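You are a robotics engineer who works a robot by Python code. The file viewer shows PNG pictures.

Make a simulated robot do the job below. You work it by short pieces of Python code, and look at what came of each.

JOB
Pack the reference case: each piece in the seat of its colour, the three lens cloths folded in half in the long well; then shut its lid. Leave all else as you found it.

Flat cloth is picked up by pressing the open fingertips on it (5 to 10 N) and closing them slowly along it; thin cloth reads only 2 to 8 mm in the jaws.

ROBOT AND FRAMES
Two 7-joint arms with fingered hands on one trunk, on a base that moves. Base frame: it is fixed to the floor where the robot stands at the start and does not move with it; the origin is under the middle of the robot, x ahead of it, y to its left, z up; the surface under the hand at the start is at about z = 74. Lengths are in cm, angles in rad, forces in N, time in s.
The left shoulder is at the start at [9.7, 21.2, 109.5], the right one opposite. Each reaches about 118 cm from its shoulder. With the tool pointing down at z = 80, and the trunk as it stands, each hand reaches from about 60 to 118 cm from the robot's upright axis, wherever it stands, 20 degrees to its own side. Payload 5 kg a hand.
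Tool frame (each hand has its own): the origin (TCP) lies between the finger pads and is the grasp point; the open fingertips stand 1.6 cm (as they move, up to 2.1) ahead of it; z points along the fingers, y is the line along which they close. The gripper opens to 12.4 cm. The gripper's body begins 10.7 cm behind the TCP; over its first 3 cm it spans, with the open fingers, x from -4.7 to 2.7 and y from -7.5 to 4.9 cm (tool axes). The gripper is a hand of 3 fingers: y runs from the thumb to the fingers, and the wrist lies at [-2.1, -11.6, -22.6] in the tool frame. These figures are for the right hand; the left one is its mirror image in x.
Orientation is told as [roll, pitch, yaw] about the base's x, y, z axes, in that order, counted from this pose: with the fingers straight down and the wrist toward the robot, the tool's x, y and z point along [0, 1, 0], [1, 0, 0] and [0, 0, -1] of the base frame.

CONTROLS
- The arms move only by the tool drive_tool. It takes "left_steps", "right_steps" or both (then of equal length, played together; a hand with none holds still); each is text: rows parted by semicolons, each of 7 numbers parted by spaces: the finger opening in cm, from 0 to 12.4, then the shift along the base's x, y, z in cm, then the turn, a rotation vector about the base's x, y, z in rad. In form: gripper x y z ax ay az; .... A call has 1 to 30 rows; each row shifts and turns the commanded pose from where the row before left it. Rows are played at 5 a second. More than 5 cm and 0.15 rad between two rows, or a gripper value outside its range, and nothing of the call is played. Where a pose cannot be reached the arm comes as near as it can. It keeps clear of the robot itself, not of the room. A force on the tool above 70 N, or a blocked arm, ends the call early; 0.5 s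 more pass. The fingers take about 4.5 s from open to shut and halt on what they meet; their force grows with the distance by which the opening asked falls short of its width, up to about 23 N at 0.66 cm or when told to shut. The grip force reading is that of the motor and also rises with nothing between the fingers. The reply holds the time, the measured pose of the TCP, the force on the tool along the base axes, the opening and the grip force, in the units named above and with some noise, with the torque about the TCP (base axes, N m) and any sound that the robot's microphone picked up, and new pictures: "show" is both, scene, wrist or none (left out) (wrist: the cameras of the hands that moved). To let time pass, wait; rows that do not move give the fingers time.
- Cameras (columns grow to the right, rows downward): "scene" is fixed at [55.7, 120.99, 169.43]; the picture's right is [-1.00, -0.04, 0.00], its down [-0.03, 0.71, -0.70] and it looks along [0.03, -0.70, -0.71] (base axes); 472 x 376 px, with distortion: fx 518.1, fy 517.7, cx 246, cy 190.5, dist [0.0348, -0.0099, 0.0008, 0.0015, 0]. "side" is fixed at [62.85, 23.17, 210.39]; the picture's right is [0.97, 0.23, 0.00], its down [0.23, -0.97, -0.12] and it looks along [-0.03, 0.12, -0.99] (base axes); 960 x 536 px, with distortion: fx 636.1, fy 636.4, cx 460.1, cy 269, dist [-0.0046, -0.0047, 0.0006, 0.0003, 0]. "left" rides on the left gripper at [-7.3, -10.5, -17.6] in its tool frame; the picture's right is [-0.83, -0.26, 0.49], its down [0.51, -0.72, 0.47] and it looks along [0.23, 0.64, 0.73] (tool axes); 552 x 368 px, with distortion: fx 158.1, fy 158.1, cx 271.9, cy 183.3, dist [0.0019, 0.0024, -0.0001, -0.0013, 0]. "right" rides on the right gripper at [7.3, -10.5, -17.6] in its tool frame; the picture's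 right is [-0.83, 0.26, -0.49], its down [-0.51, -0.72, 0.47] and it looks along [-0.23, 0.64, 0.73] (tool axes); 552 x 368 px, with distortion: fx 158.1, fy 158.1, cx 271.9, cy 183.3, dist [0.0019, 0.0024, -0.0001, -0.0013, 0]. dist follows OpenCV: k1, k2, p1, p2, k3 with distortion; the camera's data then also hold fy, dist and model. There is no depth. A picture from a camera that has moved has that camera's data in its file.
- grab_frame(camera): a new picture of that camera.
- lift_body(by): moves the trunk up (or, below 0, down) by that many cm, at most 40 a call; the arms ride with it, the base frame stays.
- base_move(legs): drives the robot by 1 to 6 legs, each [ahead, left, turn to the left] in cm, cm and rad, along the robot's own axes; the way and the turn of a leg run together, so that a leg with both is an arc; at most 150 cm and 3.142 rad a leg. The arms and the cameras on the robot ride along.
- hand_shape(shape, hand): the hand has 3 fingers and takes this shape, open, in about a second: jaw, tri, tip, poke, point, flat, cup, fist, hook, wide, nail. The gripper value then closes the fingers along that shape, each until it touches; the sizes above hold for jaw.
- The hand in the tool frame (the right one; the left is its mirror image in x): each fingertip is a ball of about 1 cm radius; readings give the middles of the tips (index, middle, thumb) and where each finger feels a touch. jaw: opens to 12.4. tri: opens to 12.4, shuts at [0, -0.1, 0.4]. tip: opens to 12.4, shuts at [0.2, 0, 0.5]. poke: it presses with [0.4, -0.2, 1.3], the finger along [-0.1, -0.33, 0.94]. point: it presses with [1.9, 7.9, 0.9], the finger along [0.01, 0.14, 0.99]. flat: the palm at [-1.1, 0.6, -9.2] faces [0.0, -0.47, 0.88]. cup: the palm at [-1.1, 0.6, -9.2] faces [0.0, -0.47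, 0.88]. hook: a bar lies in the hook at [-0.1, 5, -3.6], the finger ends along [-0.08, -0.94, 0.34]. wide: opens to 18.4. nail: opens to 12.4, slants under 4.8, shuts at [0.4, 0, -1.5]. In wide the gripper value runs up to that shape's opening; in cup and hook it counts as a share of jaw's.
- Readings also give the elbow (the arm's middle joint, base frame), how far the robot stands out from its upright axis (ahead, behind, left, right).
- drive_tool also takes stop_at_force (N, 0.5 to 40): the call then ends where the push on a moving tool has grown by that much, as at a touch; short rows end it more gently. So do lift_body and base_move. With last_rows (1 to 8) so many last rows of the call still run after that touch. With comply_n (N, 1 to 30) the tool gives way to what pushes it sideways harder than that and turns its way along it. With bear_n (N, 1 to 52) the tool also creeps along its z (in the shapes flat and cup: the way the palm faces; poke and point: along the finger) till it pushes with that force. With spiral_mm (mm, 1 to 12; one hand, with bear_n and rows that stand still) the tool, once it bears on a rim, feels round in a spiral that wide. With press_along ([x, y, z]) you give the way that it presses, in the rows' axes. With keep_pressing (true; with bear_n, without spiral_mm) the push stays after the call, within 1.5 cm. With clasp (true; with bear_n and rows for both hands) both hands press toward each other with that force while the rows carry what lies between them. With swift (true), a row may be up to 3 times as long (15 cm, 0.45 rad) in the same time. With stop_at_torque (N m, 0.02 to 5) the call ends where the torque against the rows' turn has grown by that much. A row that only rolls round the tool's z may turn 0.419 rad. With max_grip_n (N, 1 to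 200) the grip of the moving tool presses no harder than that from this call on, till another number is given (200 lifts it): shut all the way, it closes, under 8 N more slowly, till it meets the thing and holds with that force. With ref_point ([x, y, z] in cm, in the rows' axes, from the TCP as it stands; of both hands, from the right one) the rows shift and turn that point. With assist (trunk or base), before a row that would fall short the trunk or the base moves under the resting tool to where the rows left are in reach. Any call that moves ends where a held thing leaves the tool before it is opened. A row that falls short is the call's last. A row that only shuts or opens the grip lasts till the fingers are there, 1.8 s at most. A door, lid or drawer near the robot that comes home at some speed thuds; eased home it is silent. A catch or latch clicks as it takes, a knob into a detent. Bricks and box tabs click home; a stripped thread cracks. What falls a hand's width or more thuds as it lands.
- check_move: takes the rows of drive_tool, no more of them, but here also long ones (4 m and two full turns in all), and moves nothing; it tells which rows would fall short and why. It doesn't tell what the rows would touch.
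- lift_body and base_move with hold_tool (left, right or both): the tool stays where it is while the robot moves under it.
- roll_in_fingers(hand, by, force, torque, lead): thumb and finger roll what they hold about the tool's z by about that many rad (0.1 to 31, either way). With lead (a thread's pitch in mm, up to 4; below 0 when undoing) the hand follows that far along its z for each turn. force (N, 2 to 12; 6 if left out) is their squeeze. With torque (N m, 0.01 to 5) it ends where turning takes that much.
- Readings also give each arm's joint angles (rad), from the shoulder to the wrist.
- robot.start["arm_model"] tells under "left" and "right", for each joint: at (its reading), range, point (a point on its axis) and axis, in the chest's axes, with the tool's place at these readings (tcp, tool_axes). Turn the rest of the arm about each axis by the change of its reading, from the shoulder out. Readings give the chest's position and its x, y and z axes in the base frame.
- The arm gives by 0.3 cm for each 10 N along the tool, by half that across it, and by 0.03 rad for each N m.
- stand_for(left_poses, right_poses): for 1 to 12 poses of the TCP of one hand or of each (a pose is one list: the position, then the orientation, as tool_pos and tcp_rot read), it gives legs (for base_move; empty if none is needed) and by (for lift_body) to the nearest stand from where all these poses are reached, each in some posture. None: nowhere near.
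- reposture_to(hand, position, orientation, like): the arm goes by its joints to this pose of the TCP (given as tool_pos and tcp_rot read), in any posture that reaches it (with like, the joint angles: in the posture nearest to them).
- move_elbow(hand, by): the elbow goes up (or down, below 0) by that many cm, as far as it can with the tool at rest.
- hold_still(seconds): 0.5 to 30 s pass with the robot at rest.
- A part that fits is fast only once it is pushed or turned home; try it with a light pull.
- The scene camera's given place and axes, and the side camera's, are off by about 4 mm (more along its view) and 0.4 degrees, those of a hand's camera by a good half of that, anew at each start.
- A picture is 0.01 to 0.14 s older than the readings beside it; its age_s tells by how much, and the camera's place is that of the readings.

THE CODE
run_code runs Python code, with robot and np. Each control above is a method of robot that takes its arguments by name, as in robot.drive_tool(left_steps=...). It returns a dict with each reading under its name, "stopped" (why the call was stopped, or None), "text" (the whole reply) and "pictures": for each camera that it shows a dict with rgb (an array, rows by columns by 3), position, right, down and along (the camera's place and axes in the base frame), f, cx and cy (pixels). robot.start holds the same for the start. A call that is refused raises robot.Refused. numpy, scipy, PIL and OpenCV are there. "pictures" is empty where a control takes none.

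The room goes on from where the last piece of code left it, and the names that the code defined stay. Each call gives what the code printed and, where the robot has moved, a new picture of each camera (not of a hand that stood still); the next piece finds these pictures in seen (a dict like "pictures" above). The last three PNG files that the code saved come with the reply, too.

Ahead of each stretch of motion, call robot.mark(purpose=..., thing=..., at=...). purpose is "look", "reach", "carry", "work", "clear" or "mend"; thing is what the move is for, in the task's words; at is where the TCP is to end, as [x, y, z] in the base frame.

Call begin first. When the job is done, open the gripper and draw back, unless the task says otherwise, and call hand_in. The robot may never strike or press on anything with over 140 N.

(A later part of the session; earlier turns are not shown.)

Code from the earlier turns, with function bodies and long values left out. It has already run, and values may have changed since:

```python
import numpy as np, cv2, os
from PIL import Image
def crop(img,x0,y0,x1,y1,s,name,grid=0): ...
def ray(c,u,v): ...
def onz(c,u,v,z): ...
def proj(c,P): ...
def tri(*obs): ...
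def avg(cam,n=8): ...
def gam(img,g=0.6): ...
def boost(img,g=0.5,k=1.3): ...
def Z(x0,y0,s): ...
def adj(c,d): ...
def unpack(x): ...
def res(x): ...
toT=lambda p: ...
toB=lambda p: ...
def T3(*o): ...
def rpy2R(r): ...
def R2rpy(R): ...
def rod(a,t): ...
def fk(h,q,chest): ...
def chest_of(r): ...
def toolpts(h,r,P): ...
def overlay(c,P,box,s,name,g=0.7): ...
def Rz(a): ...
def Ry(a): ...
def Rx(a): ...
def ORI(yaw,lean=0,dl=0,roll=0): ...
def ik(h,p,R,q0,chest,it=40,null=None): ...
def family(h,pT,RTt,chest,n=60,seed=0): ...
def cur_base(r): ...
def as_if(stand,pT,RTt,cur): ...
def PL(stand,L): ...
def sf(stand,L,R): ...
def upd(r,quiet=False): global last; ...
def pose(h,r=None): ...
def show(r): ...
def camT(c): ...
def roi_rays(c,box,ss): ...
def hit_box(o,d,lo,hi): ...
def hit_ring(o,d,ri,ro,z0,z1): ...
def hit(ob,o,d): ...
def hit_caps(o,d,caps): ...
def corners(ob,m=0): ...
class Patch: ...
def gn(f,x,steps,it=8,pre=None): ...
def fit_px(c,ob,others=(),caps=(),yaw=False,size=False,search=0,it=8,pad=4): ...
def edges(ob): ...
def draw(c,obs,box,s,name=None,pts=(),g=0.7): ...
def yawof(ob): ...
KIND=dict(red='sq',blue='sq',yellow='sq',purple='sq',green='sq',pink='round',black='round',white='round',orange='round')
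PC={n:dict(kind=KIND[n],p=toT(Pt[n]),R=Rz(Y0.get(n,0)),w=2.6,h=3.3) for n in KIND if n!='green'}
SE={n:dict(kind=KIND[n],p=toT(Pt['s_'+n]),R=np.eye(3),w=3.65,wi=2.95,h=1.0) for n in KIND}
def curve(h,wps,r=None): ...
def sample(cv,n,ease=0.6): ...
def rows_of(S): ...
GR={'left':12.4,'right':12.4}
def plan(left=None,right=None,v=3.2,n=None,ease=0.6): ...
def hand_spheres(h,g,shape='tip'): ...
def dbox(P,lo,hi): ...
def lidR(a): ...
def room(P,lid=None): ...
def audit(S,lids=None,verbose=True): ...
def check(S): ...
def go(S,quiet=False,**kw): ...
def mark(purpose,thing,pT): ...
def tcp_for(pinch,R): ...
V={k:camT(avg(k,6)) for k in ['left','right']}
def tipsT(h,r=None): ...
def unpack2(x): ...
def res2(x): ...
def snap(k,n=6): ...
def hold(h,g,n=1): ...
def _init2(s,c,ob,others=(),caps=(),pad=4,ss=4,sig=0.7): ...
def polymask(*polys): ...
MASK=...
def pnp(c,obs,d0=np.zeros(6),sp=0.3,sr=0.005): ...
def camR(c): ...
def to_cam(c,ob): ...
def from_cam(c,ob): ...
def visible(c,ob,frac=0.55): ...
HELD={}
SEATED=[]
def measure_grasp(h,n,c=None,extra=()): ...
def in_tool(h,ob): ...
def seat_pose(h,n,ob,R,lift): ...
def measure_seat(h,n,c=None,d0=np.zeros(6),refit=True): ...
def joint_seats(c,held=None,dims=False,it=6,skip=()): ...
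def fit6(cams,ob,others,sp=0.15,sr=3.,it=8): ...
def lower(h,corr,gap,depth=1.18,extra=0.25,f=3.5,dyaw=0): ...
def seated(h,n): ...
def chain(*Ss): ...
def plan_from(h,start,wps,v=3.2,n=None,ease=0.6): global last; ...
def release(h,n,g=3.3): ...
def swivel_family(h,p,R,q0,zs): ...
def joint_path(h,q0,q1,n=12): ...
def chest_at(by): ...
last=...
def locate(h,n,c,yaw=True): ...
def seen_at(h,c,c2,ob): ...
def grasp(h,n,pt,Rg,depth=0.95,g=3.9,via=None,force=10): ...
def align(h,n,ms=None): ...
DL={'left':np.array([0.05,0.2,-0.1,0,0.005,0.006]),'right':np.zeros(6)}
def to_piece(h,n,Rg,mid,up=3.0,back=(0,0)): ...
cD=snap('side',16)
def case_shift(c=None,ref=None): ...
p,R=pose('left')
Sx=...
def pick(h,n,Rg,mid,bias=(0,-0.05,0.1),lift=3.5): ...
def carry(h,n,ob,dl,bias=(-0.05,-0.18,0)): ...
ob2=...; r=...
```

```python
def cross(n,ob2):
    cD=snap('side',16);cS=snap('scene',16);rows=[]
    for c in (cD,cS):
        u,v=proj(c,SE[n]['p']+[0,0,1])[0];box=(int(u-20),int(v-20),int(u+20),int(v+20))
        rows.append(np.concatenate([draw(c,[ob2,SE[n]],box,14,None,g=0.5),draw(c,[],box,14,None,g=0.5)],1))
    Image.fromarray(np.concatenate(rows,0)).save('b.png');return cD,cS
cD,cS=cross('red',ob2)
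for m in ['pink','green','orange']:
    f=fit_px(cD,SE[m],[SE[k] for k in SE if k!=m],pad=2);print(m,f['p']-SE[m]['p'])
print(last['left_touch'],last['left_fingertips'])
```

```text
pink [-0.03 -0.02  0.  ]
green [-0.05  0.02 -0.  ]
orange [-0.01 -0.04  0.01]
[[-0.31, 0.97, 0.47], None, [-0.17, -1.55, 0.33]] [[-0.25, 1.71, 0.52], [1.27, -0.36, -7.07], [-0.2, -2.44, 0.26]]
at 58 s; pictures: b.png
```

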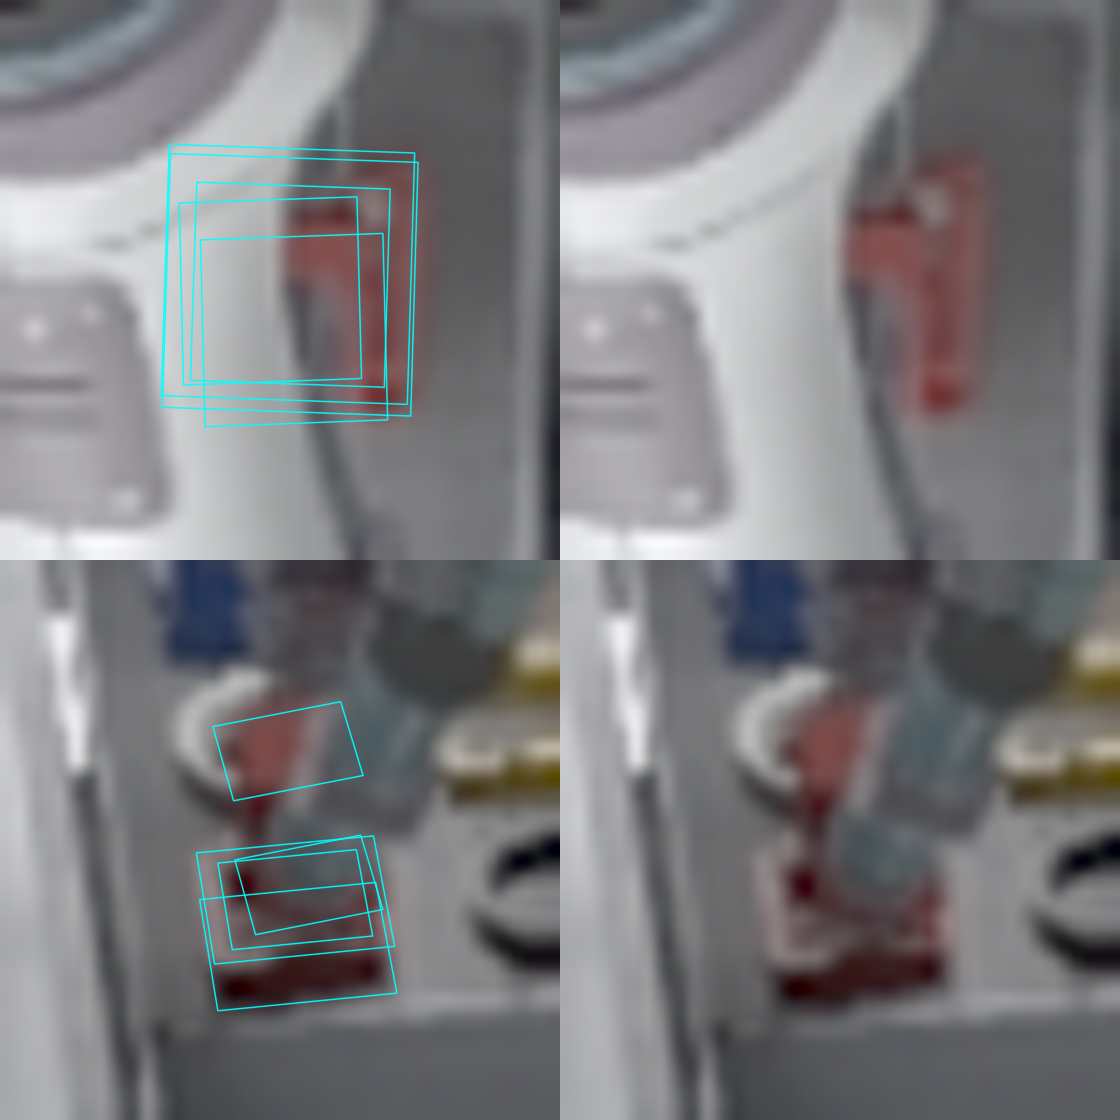

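```python
def lower(h,corr,gap,depth=1.18,extra=0.25,f=4,dyaw=0):
    p,R=pose(h);g=GR[h];c=np.r_[corr,0];R2=Rz(dyaw)@R
    zs=[0.1*gap,0.4*gap]+list(np.arange(gap,gap+depth+extra,0.3))+[gap+depth+extra]
    S={h:[(p,R,g)]+[(p+c-[0,0,z],R2,g) for i,z in enumerate(zs)]}
    r=go(S,quiet=True,stop_at_force=f);q=pose(h)[0]
    print('lowered',q-p,'into the seat by %.2f'%(p[2]-q[2]-gap),'stop:',r['stopped'],'F',toT(r[h+'_contact_force']),'open',r[h+'_opening']);return p[2]-q[2]-gap
dep=lower('left',[0.26,0.04],0.42,dyaw=-1.5)
crop(boost(snap('left')['rgb'],0.5,1.05),245,185,325,255,8,'b.png')
```

```text
lowered [ 0.19  0.   -1.7 ] into the seat by 1.28 stop: stopped in row 8 (left hand): the force on the tool changed by as much as was asked; the commanded pose now lies on the row's line, as far along as the tool got F [ 0.65 -0.33  1.4 ] open 1.99
at 61 s; pictures: scene, left, side, b.png
```

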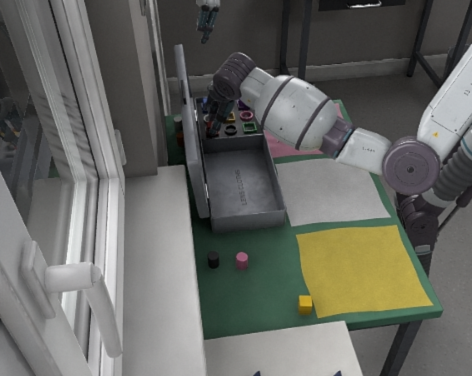

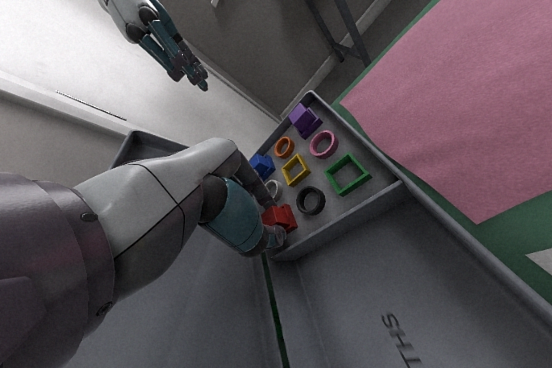

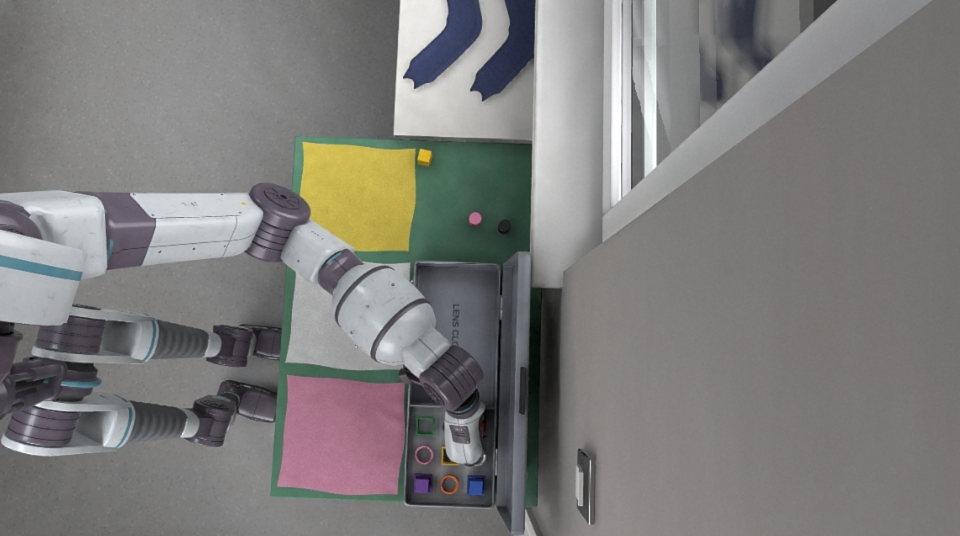

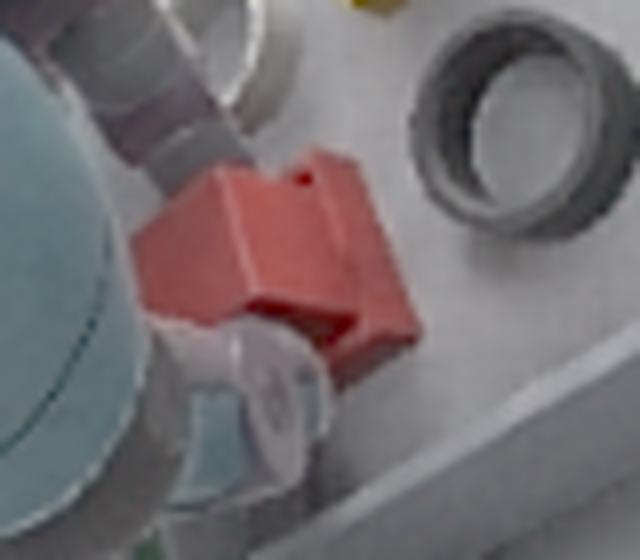

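```python
def pinch_pt(h):
    t=tipsT(h);return (t[0]+t[2])/2
print('red: pinch - seat',pinch_pt('left')-SE['red']['p'])
def align(h,n):
    c=snap(h,10);c['mask']=MASK[h]
    ca,ob,off=measure_seat(h,n,c,d0=DL[h],refit=False)
    cb,x=joint_seats(ca,ob,it=4) if len(SEATED)<6 else (ca,None)
    ob=from_cam(cb,HELD[h]);print('  grasp as measured: foot - seat',ob['p']-ob['R'][:,2]*ob['h']-SE[n]['p'])
    ob2=fit_px(cb,ob,[SE[n]],pad=2,yaw=KIND[n]=='sq');off=ob2['p']-ob2['R'][:,2]*ob2['h']-SE[n]['p'];print('  refit: foot - seat',off,'yaw %.1f'%yawof(ob2),'| pinch - seat',pinch_pt(h)-SE[n]['p'])
    u,v=proj(cb,SE[n]['p'])[0];box=(int(u-34),int(v-27),int(u+26),int(v+27)) if h=='left' else (int(u-26),int(v-27),int(u+34),int(v+27))
    Image.fromarray(np.concatenate([draw(cb,[ob2,SE[n]],box,12,None,g=0.5),draw(cb,[],box,12,None,g=0.5)],1)).save('a.png')
    cross(n,ob2);return cb,ob2,off
release('left','red')
r=pick('left','yellow',ORI(-90,22,-11),[(pose('left')[0]+[-2,8,6.5],None,4),((60,32,86.5),ORI(-90,22,-8),4.4)],bias=(0,-0.1,0.2))
if r and not r['stopped'] and 1.7<r['left_opening']<2.9:
    c2,ob=measure_grasp('left','yellow');draw(c2,[ob],(245,185,325,255),8,'c.png',g=0.55)
    r=carry('left','yellow',ob,0.29-yawof(ob),bias=(0.05,-0.15,0))
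    cb,ob2,off=align('left','yellow')
```

```text
red: pinch - seat [-0.1  -0.29  1.26]
left 24 rows; ik err 0.00 end q [-0.07  0.92  0.26  1.49  1.7  -1.31 -2.08] end elbow [  9.15  59.16 107.16] min elbow z 95 {'table': (1.7, 24, 13), 'nb': (1.3, 22, 10), 'case': (0.3, 0, 13), 'lid': (2.5, 0, 17)}
check: every row is in reach
left fingertips at the last pose, as now bent (base frame): [[45.8, 58.1, 76.6], [44.9, 61.3, 83.0], [46.0, 63.6, 76.8]]
grasp [0.01 0.04 0.01] stop None open 2.35 grip 10.0 F [0.4, 0.0, -0.1] [[-0.13, 1.27, 0.51], None, [-0.09, -1.42, 0.37]] elbow [  9.08  58.56 106.4 ]
  pnp [-0.17 -0.01 -0.13  0.02  0.05 -0.03] res [0.29]
  piece moved by [ 0.05 -0.02  0.  ] yaw -12.1 err 4.2
  in camera [-0.58  4.68 21.18]
left 23 rows; ik err 0.00 end q [ 0.59  0.34 -0.56  1.8   0.68 -1.19 -0.85] end elbow [27.96 30.59 93.38] min elbow z 93 {'table': (1.7, 0, 13), 'nb': (3.1, 0, 11), 'case': (2.3, 23, 13)}
check: every row is in reach
left fingertips at the last pose, as now bent (base frame): [[66.2, -0.6, 82.7], [64.3, 1.5, 89.9], [65.4, 3.5, 82.9]]
hover [-0.04 -0.03 -0.05] None 2.17 elbow [27.81 30.14 93.19]
  held piece shifted by px [-0.03 -1.02] err 3.9
  pnp [ 0.04  0.11 -0.26  0.17  0.37  0.61] res [0.23, 0.05, 0.13, 0.13, 0.21, 0.34, 0.65]
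  pnp [ 0.05  0.12 -0.27  0.16  0.39  0.58] res [0.23, 0.03, 0.11, 0.1, 0.17, 0.41, 0.65]
  foot - seat [0.28 0.2  0.41] yaw 0.8 axis [ 0.01 -0.01  1.  ]
  plate fit [ 0.03 -0.03 -0.05] [-0.36  0.04 -0.13] [] err 5.0 ['yellow', 'green', 'pink', 'black', 'orange']
  grasp as measured: foot - seat [0.25 0.23 0.46]
  refit: foot - seat [0.19 0.19 0.43] yaw 4.1 | pinch - seat [-0.16 -0.1   3.12]
at 74 s; pictures: scene, left, side, c.png, a.png, b.png
```

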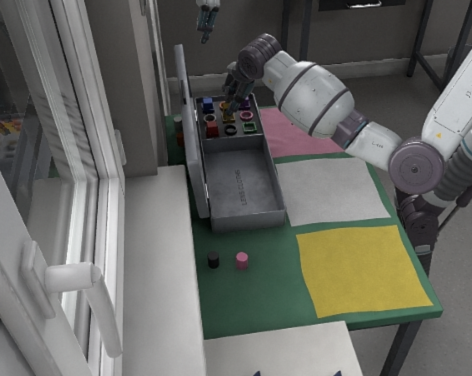

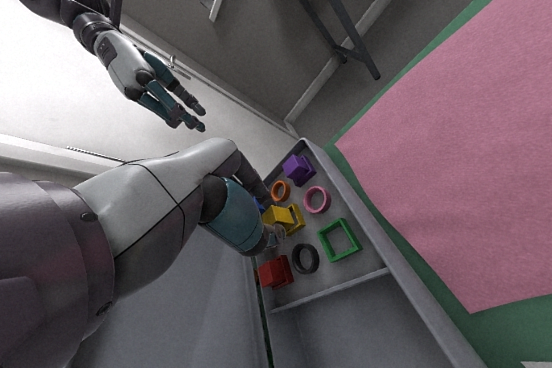

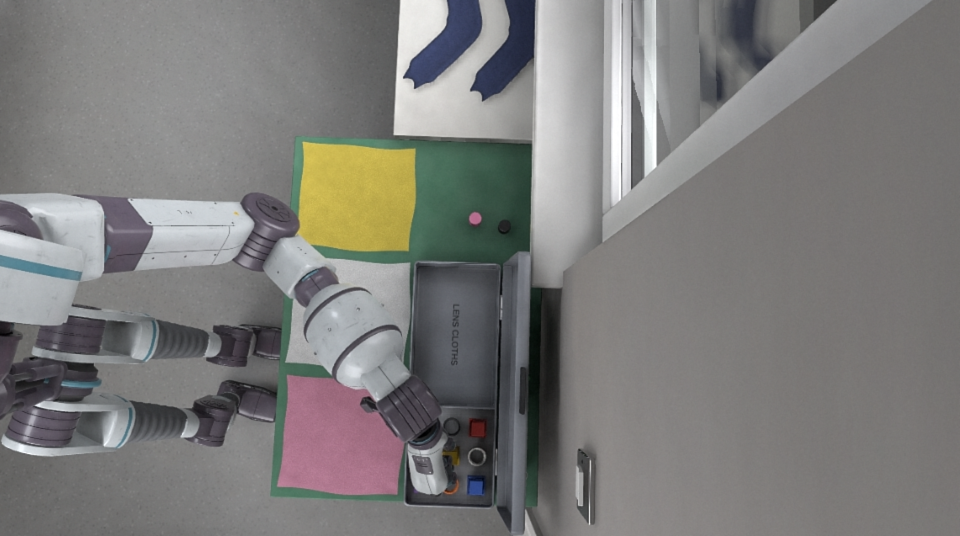

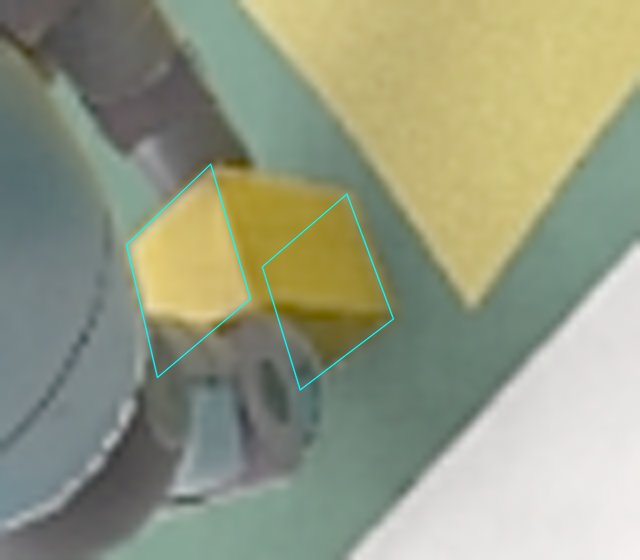

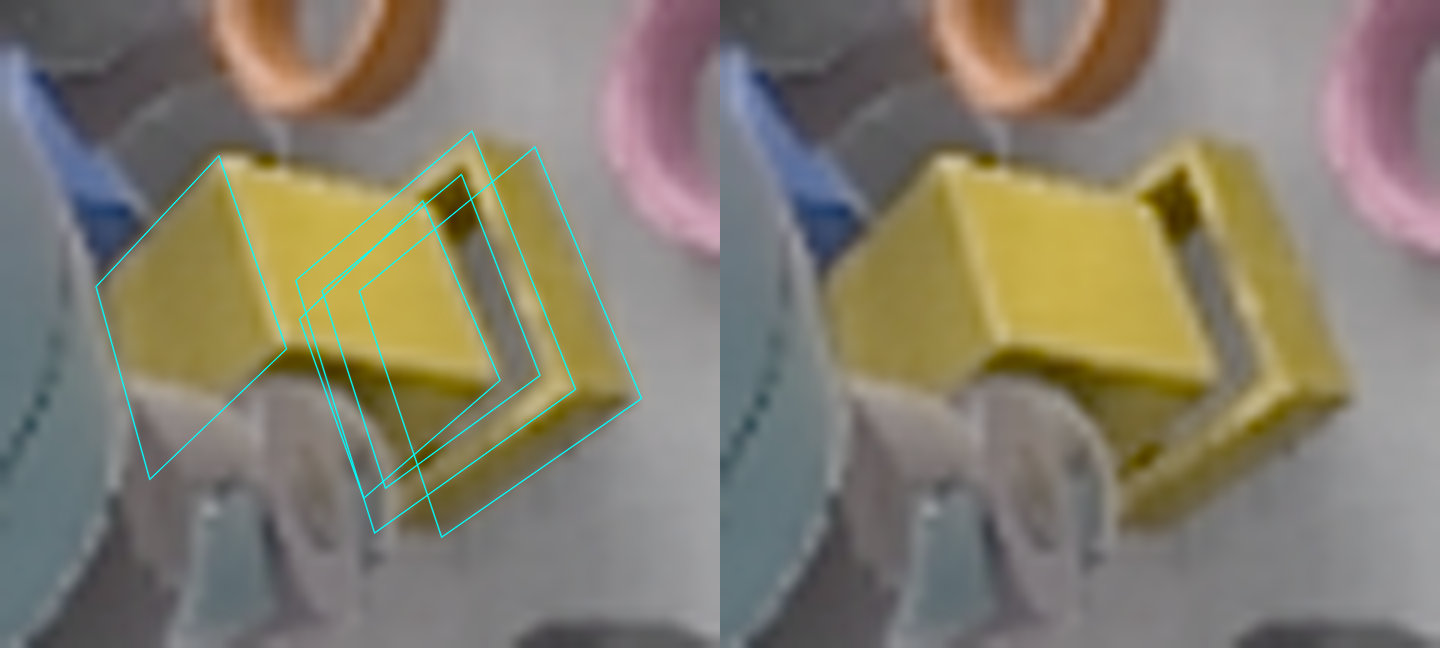

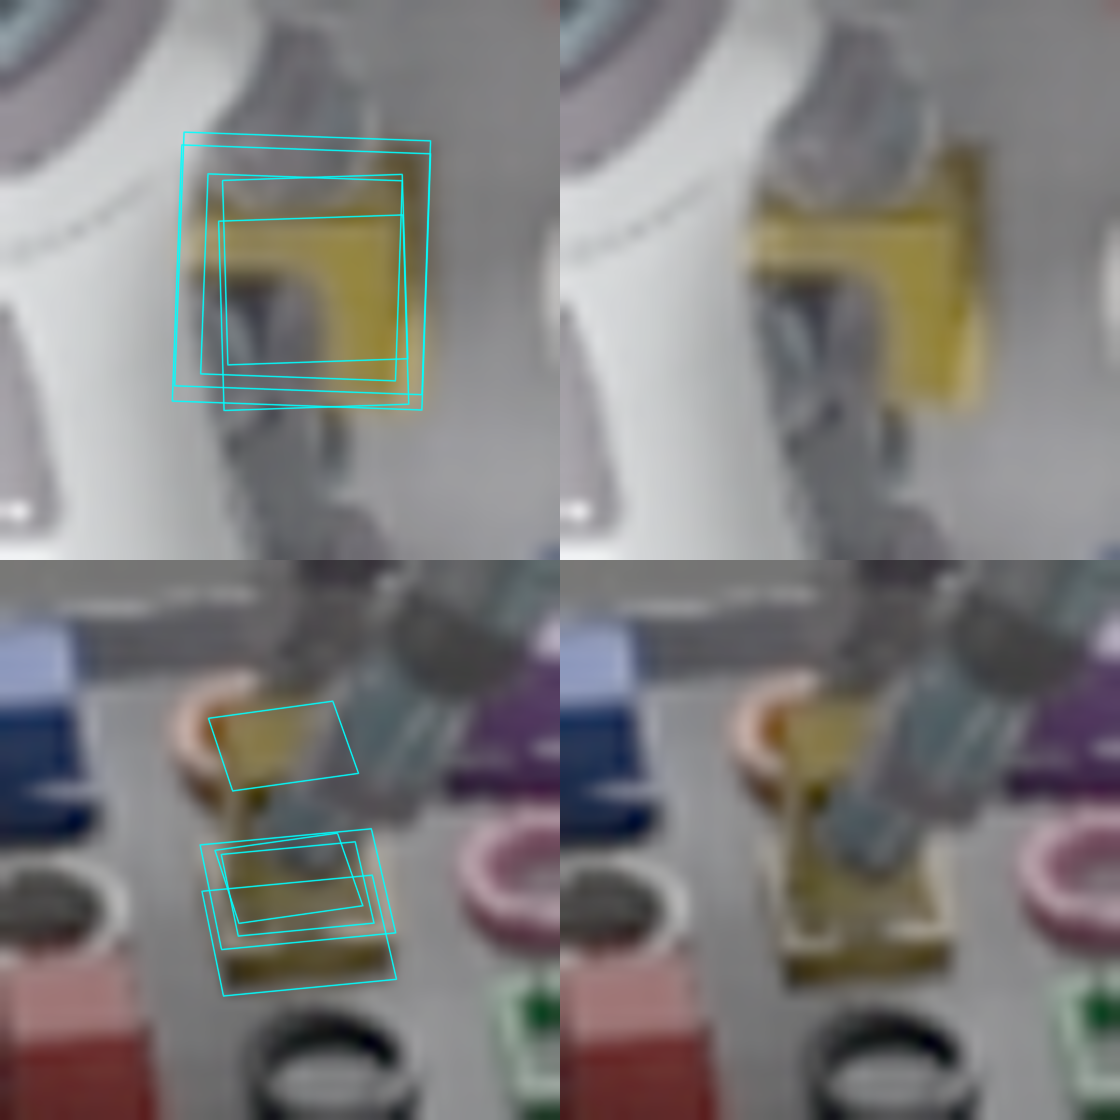

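```python
dep=lower('left',[-0.05,-0.17],0.55,dyaw=-2)
print('pinch - seat',pinch_pt('left')-SE['yellow']['p'])
if dep>0.9:
    release('left','yellow')
    r=pick('left','pink',ORI(-90,24,10),[(pose('left')[0]+[0,8,6.5],None,4),((66,24,87),ORI(-90,24,7),4.4)],bias=(0.05,-0.1,0.2))
    if r and not r['stopped'] and 1.7<r['left_opening']<2.9:
        c2,ob=measure_grasp('left','pink');draw(c2,[ob],(245,185,325,255),8,'c.png',g=0.55)
        r=carry('left','pink',ob,0,bias=(-0.02,-0.25,0.05))
        cb,ob2,off=align('left','pink')
else: crop(boost(snap('left')['rgb'],0.5,1.05),245,185,325,255,8,'b.png')
```

```text
lowered [-0.06 -0.17 -0.6 ] into the seat by 0.05 stop: stopped in row 6 (left hand): the force on the tool changed by as much as was asked; the commanded pose now lies on the row's line, as far along as the tool got F [ 0.39 -0.08 -0.1 ] open 2.03
pinch - seat [-0.18 -0.25  2.6 ]
at 76 s; pictures: scene, left, side, b.png
```

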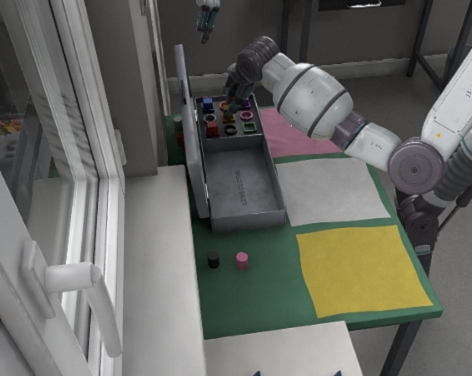

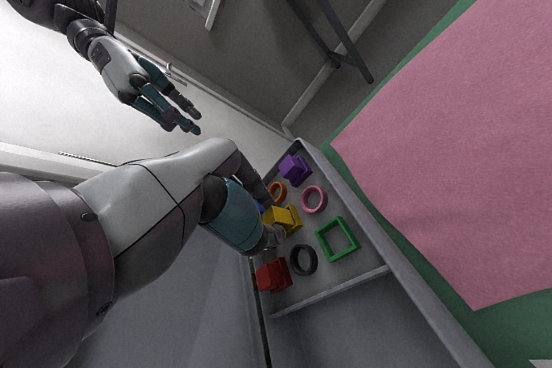

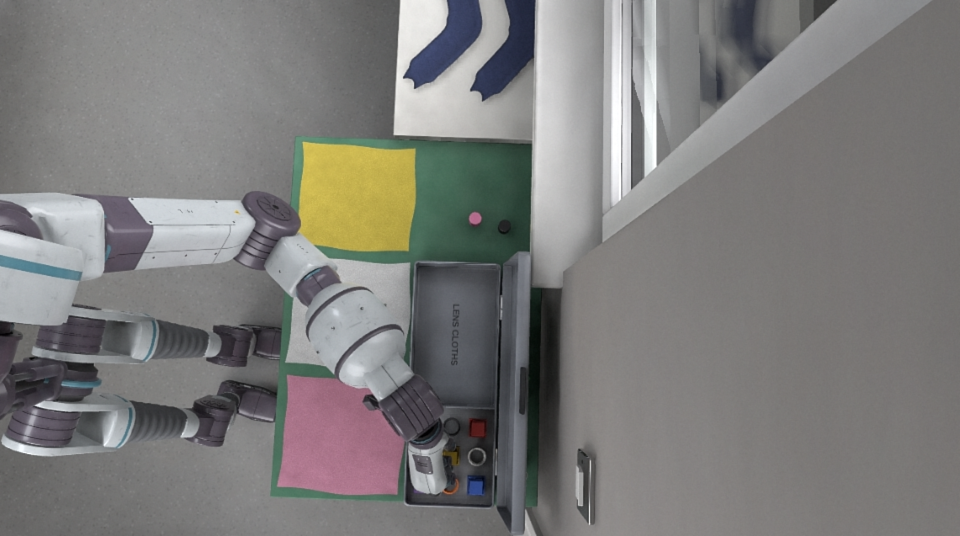

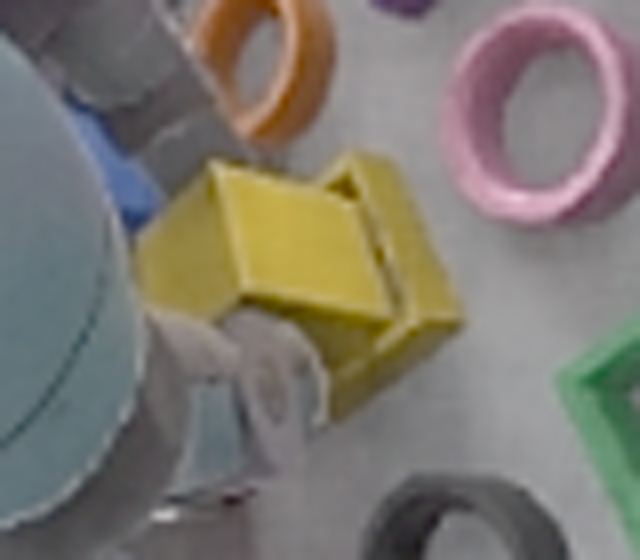

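```python
cb,ob2,off=align('left','yellow')
ob3=fit6([cb],ob2,[SE['yellow']],sp=0.15,sr=6.,it=10);print('foot',ob3['p']-ob3['R'][:,2]*ob3['h']-SE['yellow']['p'],'top',ob3['p']-SE['yellow']['p'],yawof(ob3))
print(last['left_touch'],last['left_fingertips'],pose('left')[1])
```

```text
held piece shifted by px [-0.16 -0.17] err 4.0
  pnp [ 0.04  0.13 -0.24  0.12  0.35  0.56] res [0.39, 0.02, 0.11, 0.12, 0.19, 0.44, 0.52]
  pnp [ 0.03  0.15 -0.25  0.11  0.35  0.53] res [0.43, 0.02, 0.1, 0.12, 0.19, 0.5, 0.5]
  foot - seat [ 0.19  0.02 -0.16] yaw -1.4 axis [ 0.01 -0.01  1.  ]
  plate fit [ 0.01 -0.02 -0.03] [-0.17  0.11 -0.07] [] err 4.8 ['yellow', 'green', 'pink', 'black', 'orange']
  grasp as measured: foot - seat [ 0.17  0.03 -0.13]
  refit: foot - seat [ 0.16  0.01 -0.13] yaw -1.3 | pinch - seat [-0.18 -0.25  2.6 ]
  fit6 [-0.07  0.07  0.07  4.43  1.53  1.89] err 3.6
foot [ 0.03  0.26 -0.05] top [ 0.13 -0.02  3.19] 0.6675481420710625
[[-0.21, 1.19, 0.5], None, [-0.05, -1.42, 0.42]] [[-0.19, 1.9, 0.48], [1.24, -0.31, -7.05], [0.05, -2.19, 0.27]] [[ 0.93 -0.01  0.37]
 [-0.01 -1.   -0.  ]
 [ 0.37 -0.   -0.93]]
at 76 s; pictures: a.png, b.png
```

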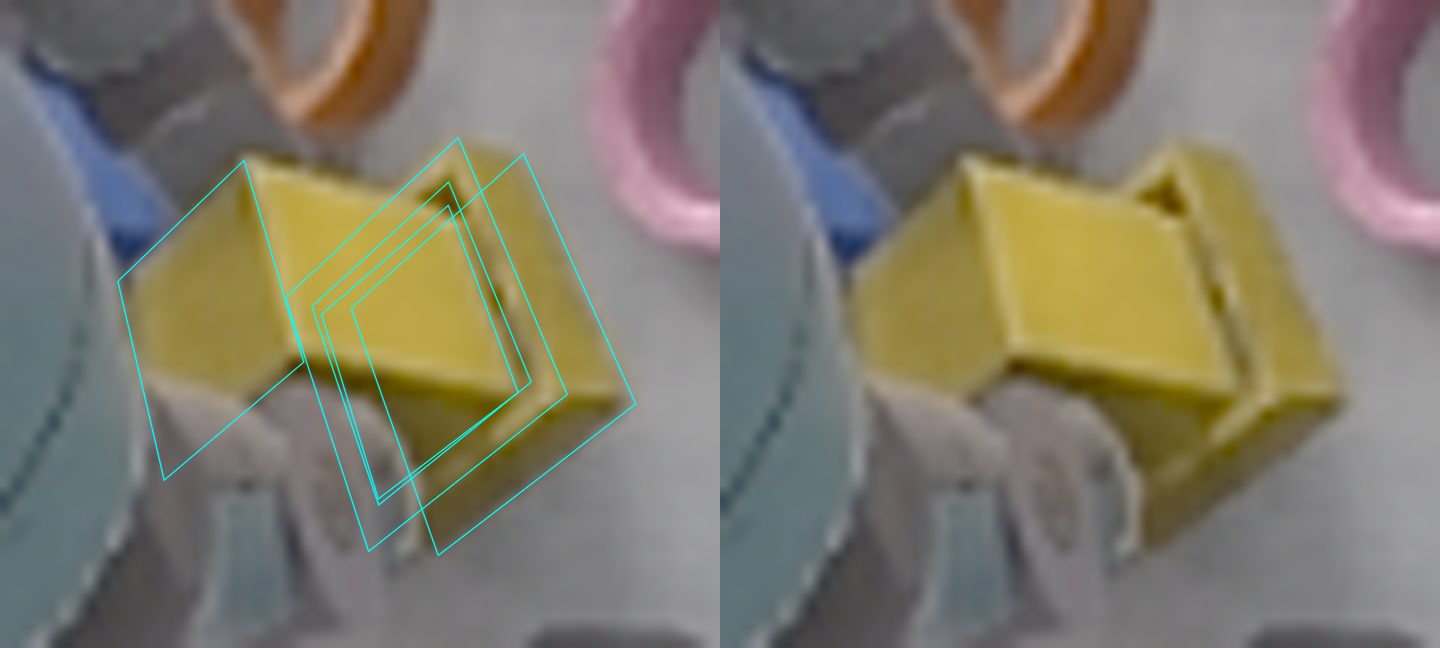

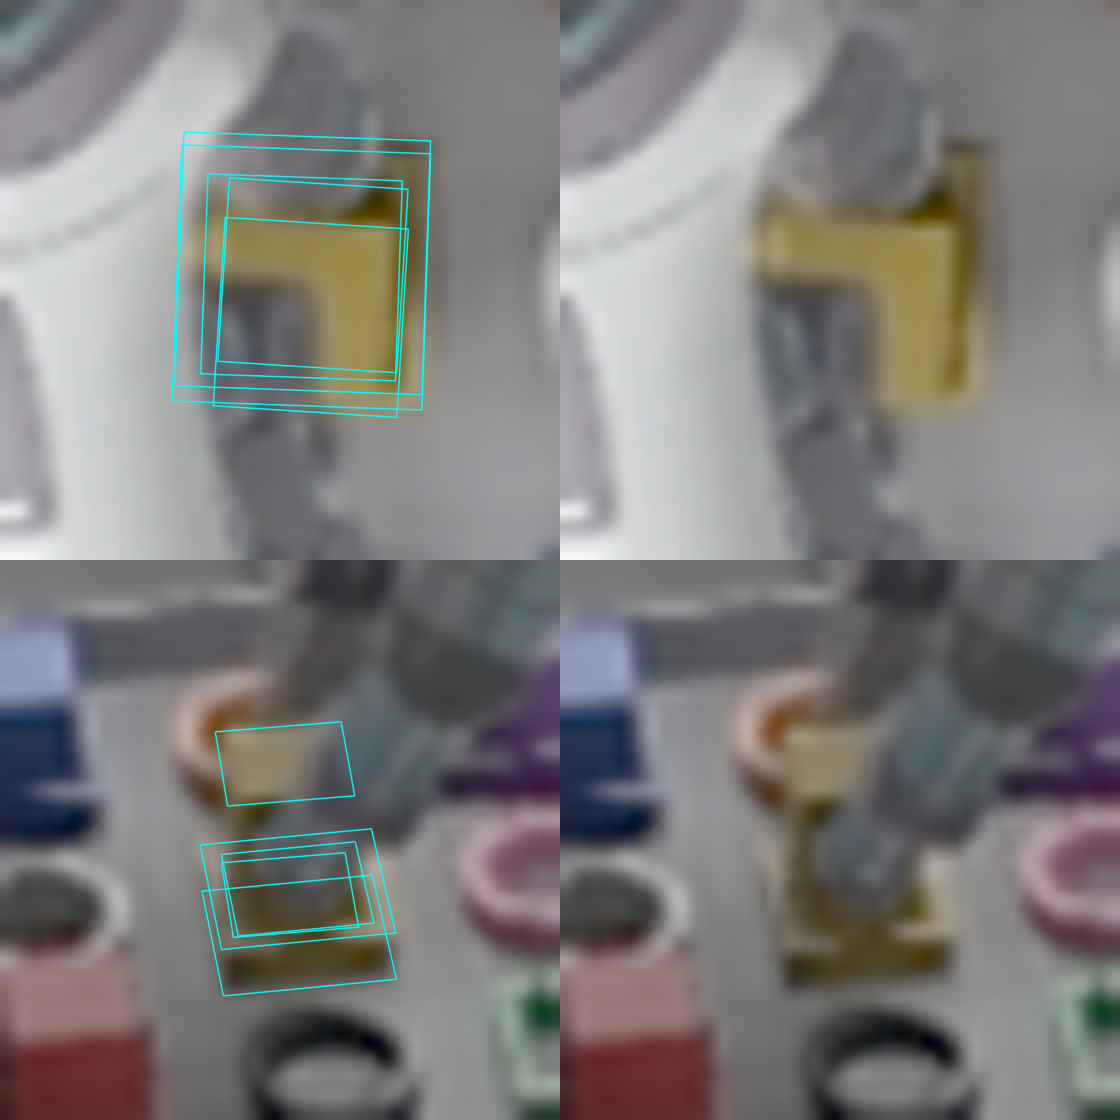

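```python
p,R=pose('left');c_=np.array([-0.04,-0.2,0]);R2=Rx(-1.5)@R
Sx={'left':[(p,R,0),(p+c_+[0,0,0.1],R2,0),(p+c_,R2,0)]+[(p+c_-[0,0,z],R2,0) for z in (0.3,0.6,0.9,1.2,1.45)]}
r=go(Sx,quiet=True,stop_at_force=4);d=pose('left')[0]-p;print(d,r['stopped'],toT(r['left_contact_force']))
print('pinch - seat',pinch_pt('left')-SE['yellow']['p'])
crop(boost(snap('left')['rgb'],0.5,1.05),245,185,325,255,8,'b.png')
```

```text
[ 0.06 -0.15 -1.1 ] stopped in row 7 (left hand): the force on the tool changed by as much as was asked; the commanded pose now lies on the row's line, as far along as the tool got [0.31 0.04 1.4 ]
pinch - seat [-0.11 -0.42  1.5 ]
at 78 s; pictures: scene, left, side, b.png
```

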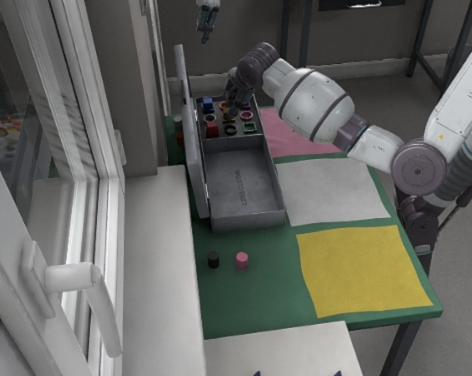

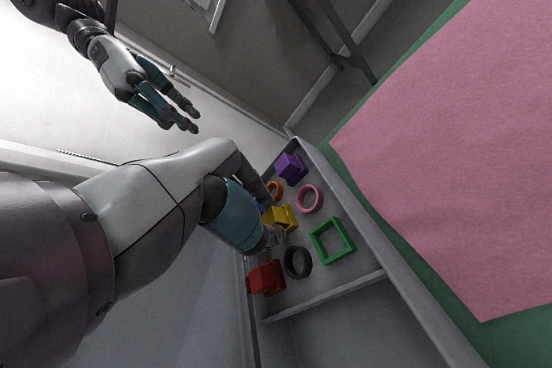

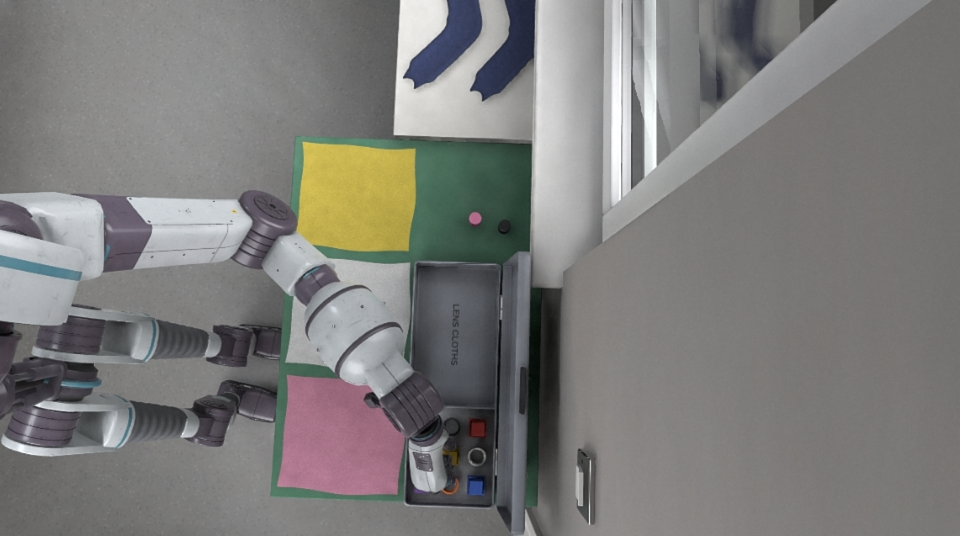

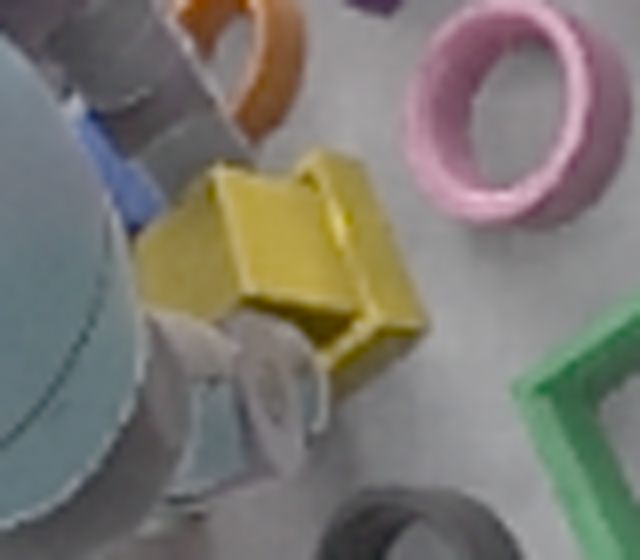

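```python
def carry(h,n,dl,aim,gap=0.65,ob=None):
    p0,R_=pose(h);Rp_=Rz(dl)@R_;pin=(pinch_pt(h)-p0)@R_;hz=pinch_pt(h)[2]-(PC[n]['p'][2]-3.25)
    ph=SE[n]['p']+[aim[0],aim[1],hz+gap+aim[2]]-Rp_@pin
    Sx=plan(**{h:[(p0+[-0.5,-0.2,4],None,0),(p0+[-2,-5,9],Rz(dl*0.2)@R_,0),((ph[0]-0.5,ph[1]+12,88),Rp_,0),(ph+[0,1,3],Rp_,0),(ph,Rp_,0)]},v=3.2,ease=0.8)
    audit(Sx);ck=check(Sx)
    if not ck['text'].startswith('every row'): return None
    mark('carry',n+' piece',ph-[0,0,1.8]);r=go(Sx,quiet=True);print('hover',pose(h)[0]-ph,r['stopped'],r[h+'_opening'],'elbow',toT(r[h+'_elbow']));return r
release('left','yellow')
r=pick('left','pink',ORI(-90,22,14),[(pose('left')[0]+[0,8,6.5],None,4),((66,24,87),ORI(-90,22,10),4.4)],bias=(0.05,-0.1,0.2))
if r and not r['stopped'] and 1.7<r['left_opening']<2.9:
    c2,ob=measure_grasp('left','pink');draw(c2,[ob],(245,185,325,255),8,'c.png',g=0.55);print('piece - pinch',ob['p']-pinch_pt('left'))
    r=carry('left','pink',0,(-0.1,-0.36,0))
    cb,ob2,off=align('left','pink')
```

```text
left 21 rows; ik err 0.00 end q [ 0.18  0.81  0.01  1.61  1.32 -0.99 -1.4 ] end elbow [ 15.29  53.92 102.06] min elbow z 93 {'table': (1.7, 21, 13), 'case': (0.5, 0, 10), 'lid': (4.9, 14, 17)}
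check: every row is in reach
left fingertips at the last pose, as now bent (base frame): [[60.8, 47.6, 76.6], [58.4, 49.8, 83.2], [58.5, 52.4, 76.8]]
grasp [-0.02 -0.01 -0.  ] stop None open 1.96 grip 10.0 F [0.2, 0.1, 0.0] [[-0.17, 1.13, 0.54], None, [-0.09, -1.45, 0.39]] elbow [ 15.26  53.67 101.79]
  pnp [-0.16 -0.11 -0.13 -0.01  0.06 -0.04] res [0.32]
  piece moved by [0.06 0.01 0.  ] yaw 0.0 err 3.0
  in camera [-0.6   4.76 21.15]
piece - pinch [ 0.23 -0.14  0.8 ]
left 19 rows; ik err 0.00 end q [ 0.47  0.29 -0.57  1.95  0.39 -1.23 -0.57] end elbow [22.65 29.36 90.8 ] min elbow z 91 {'table': (1.7, 0, 13), 'case': (2.2, 19, 13), 'lid': (5.6, 0, 17)}
check: every row is in reach
left fingertips at the last pose, as now bent (base frame): [[61.4, -1.8, 82.6], [59.4, -0.4, 89.7], [59.8, 1.9, 82.9]]
hover [-0.11 -0.04 -0.  ] None 1.95 elbow [22.64 29.31 90.78]
  held piece shifted by px [-0.75 -0.46] err 4.1
  pnp [ 0.15  0.23 -0.17  0.01  0.26  0.5 ] res [0.11, 0.14, 0.31, 0.42, 0.04]
  pnp [ 0.14  0.24 -0.17  0.    0.25  0.52] res [0.11, 0.13, 0.29, 0.38, 0.02]
  foot - seat [ 0.34 -0.02  0.55] yaw 0.1 axis [ 0.01 -0.    1.  ]
  plate fit [-0.05 -0.03 -0.03] [ 0.3   0.54 -0.34] [] err 5.0 ['green', 'pink', 'black']
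  grasp as measured: foot - seat [ 0.39 -0.01  0.53]
  refit: foot - seat [ 0.42 -0.08  0.6 ] yaw 0.5 | pinch - seat [-0.21 -0.4   3.1 ]
at 90 s; pictures: scene, left, side, c.png, a.png, b.png
```

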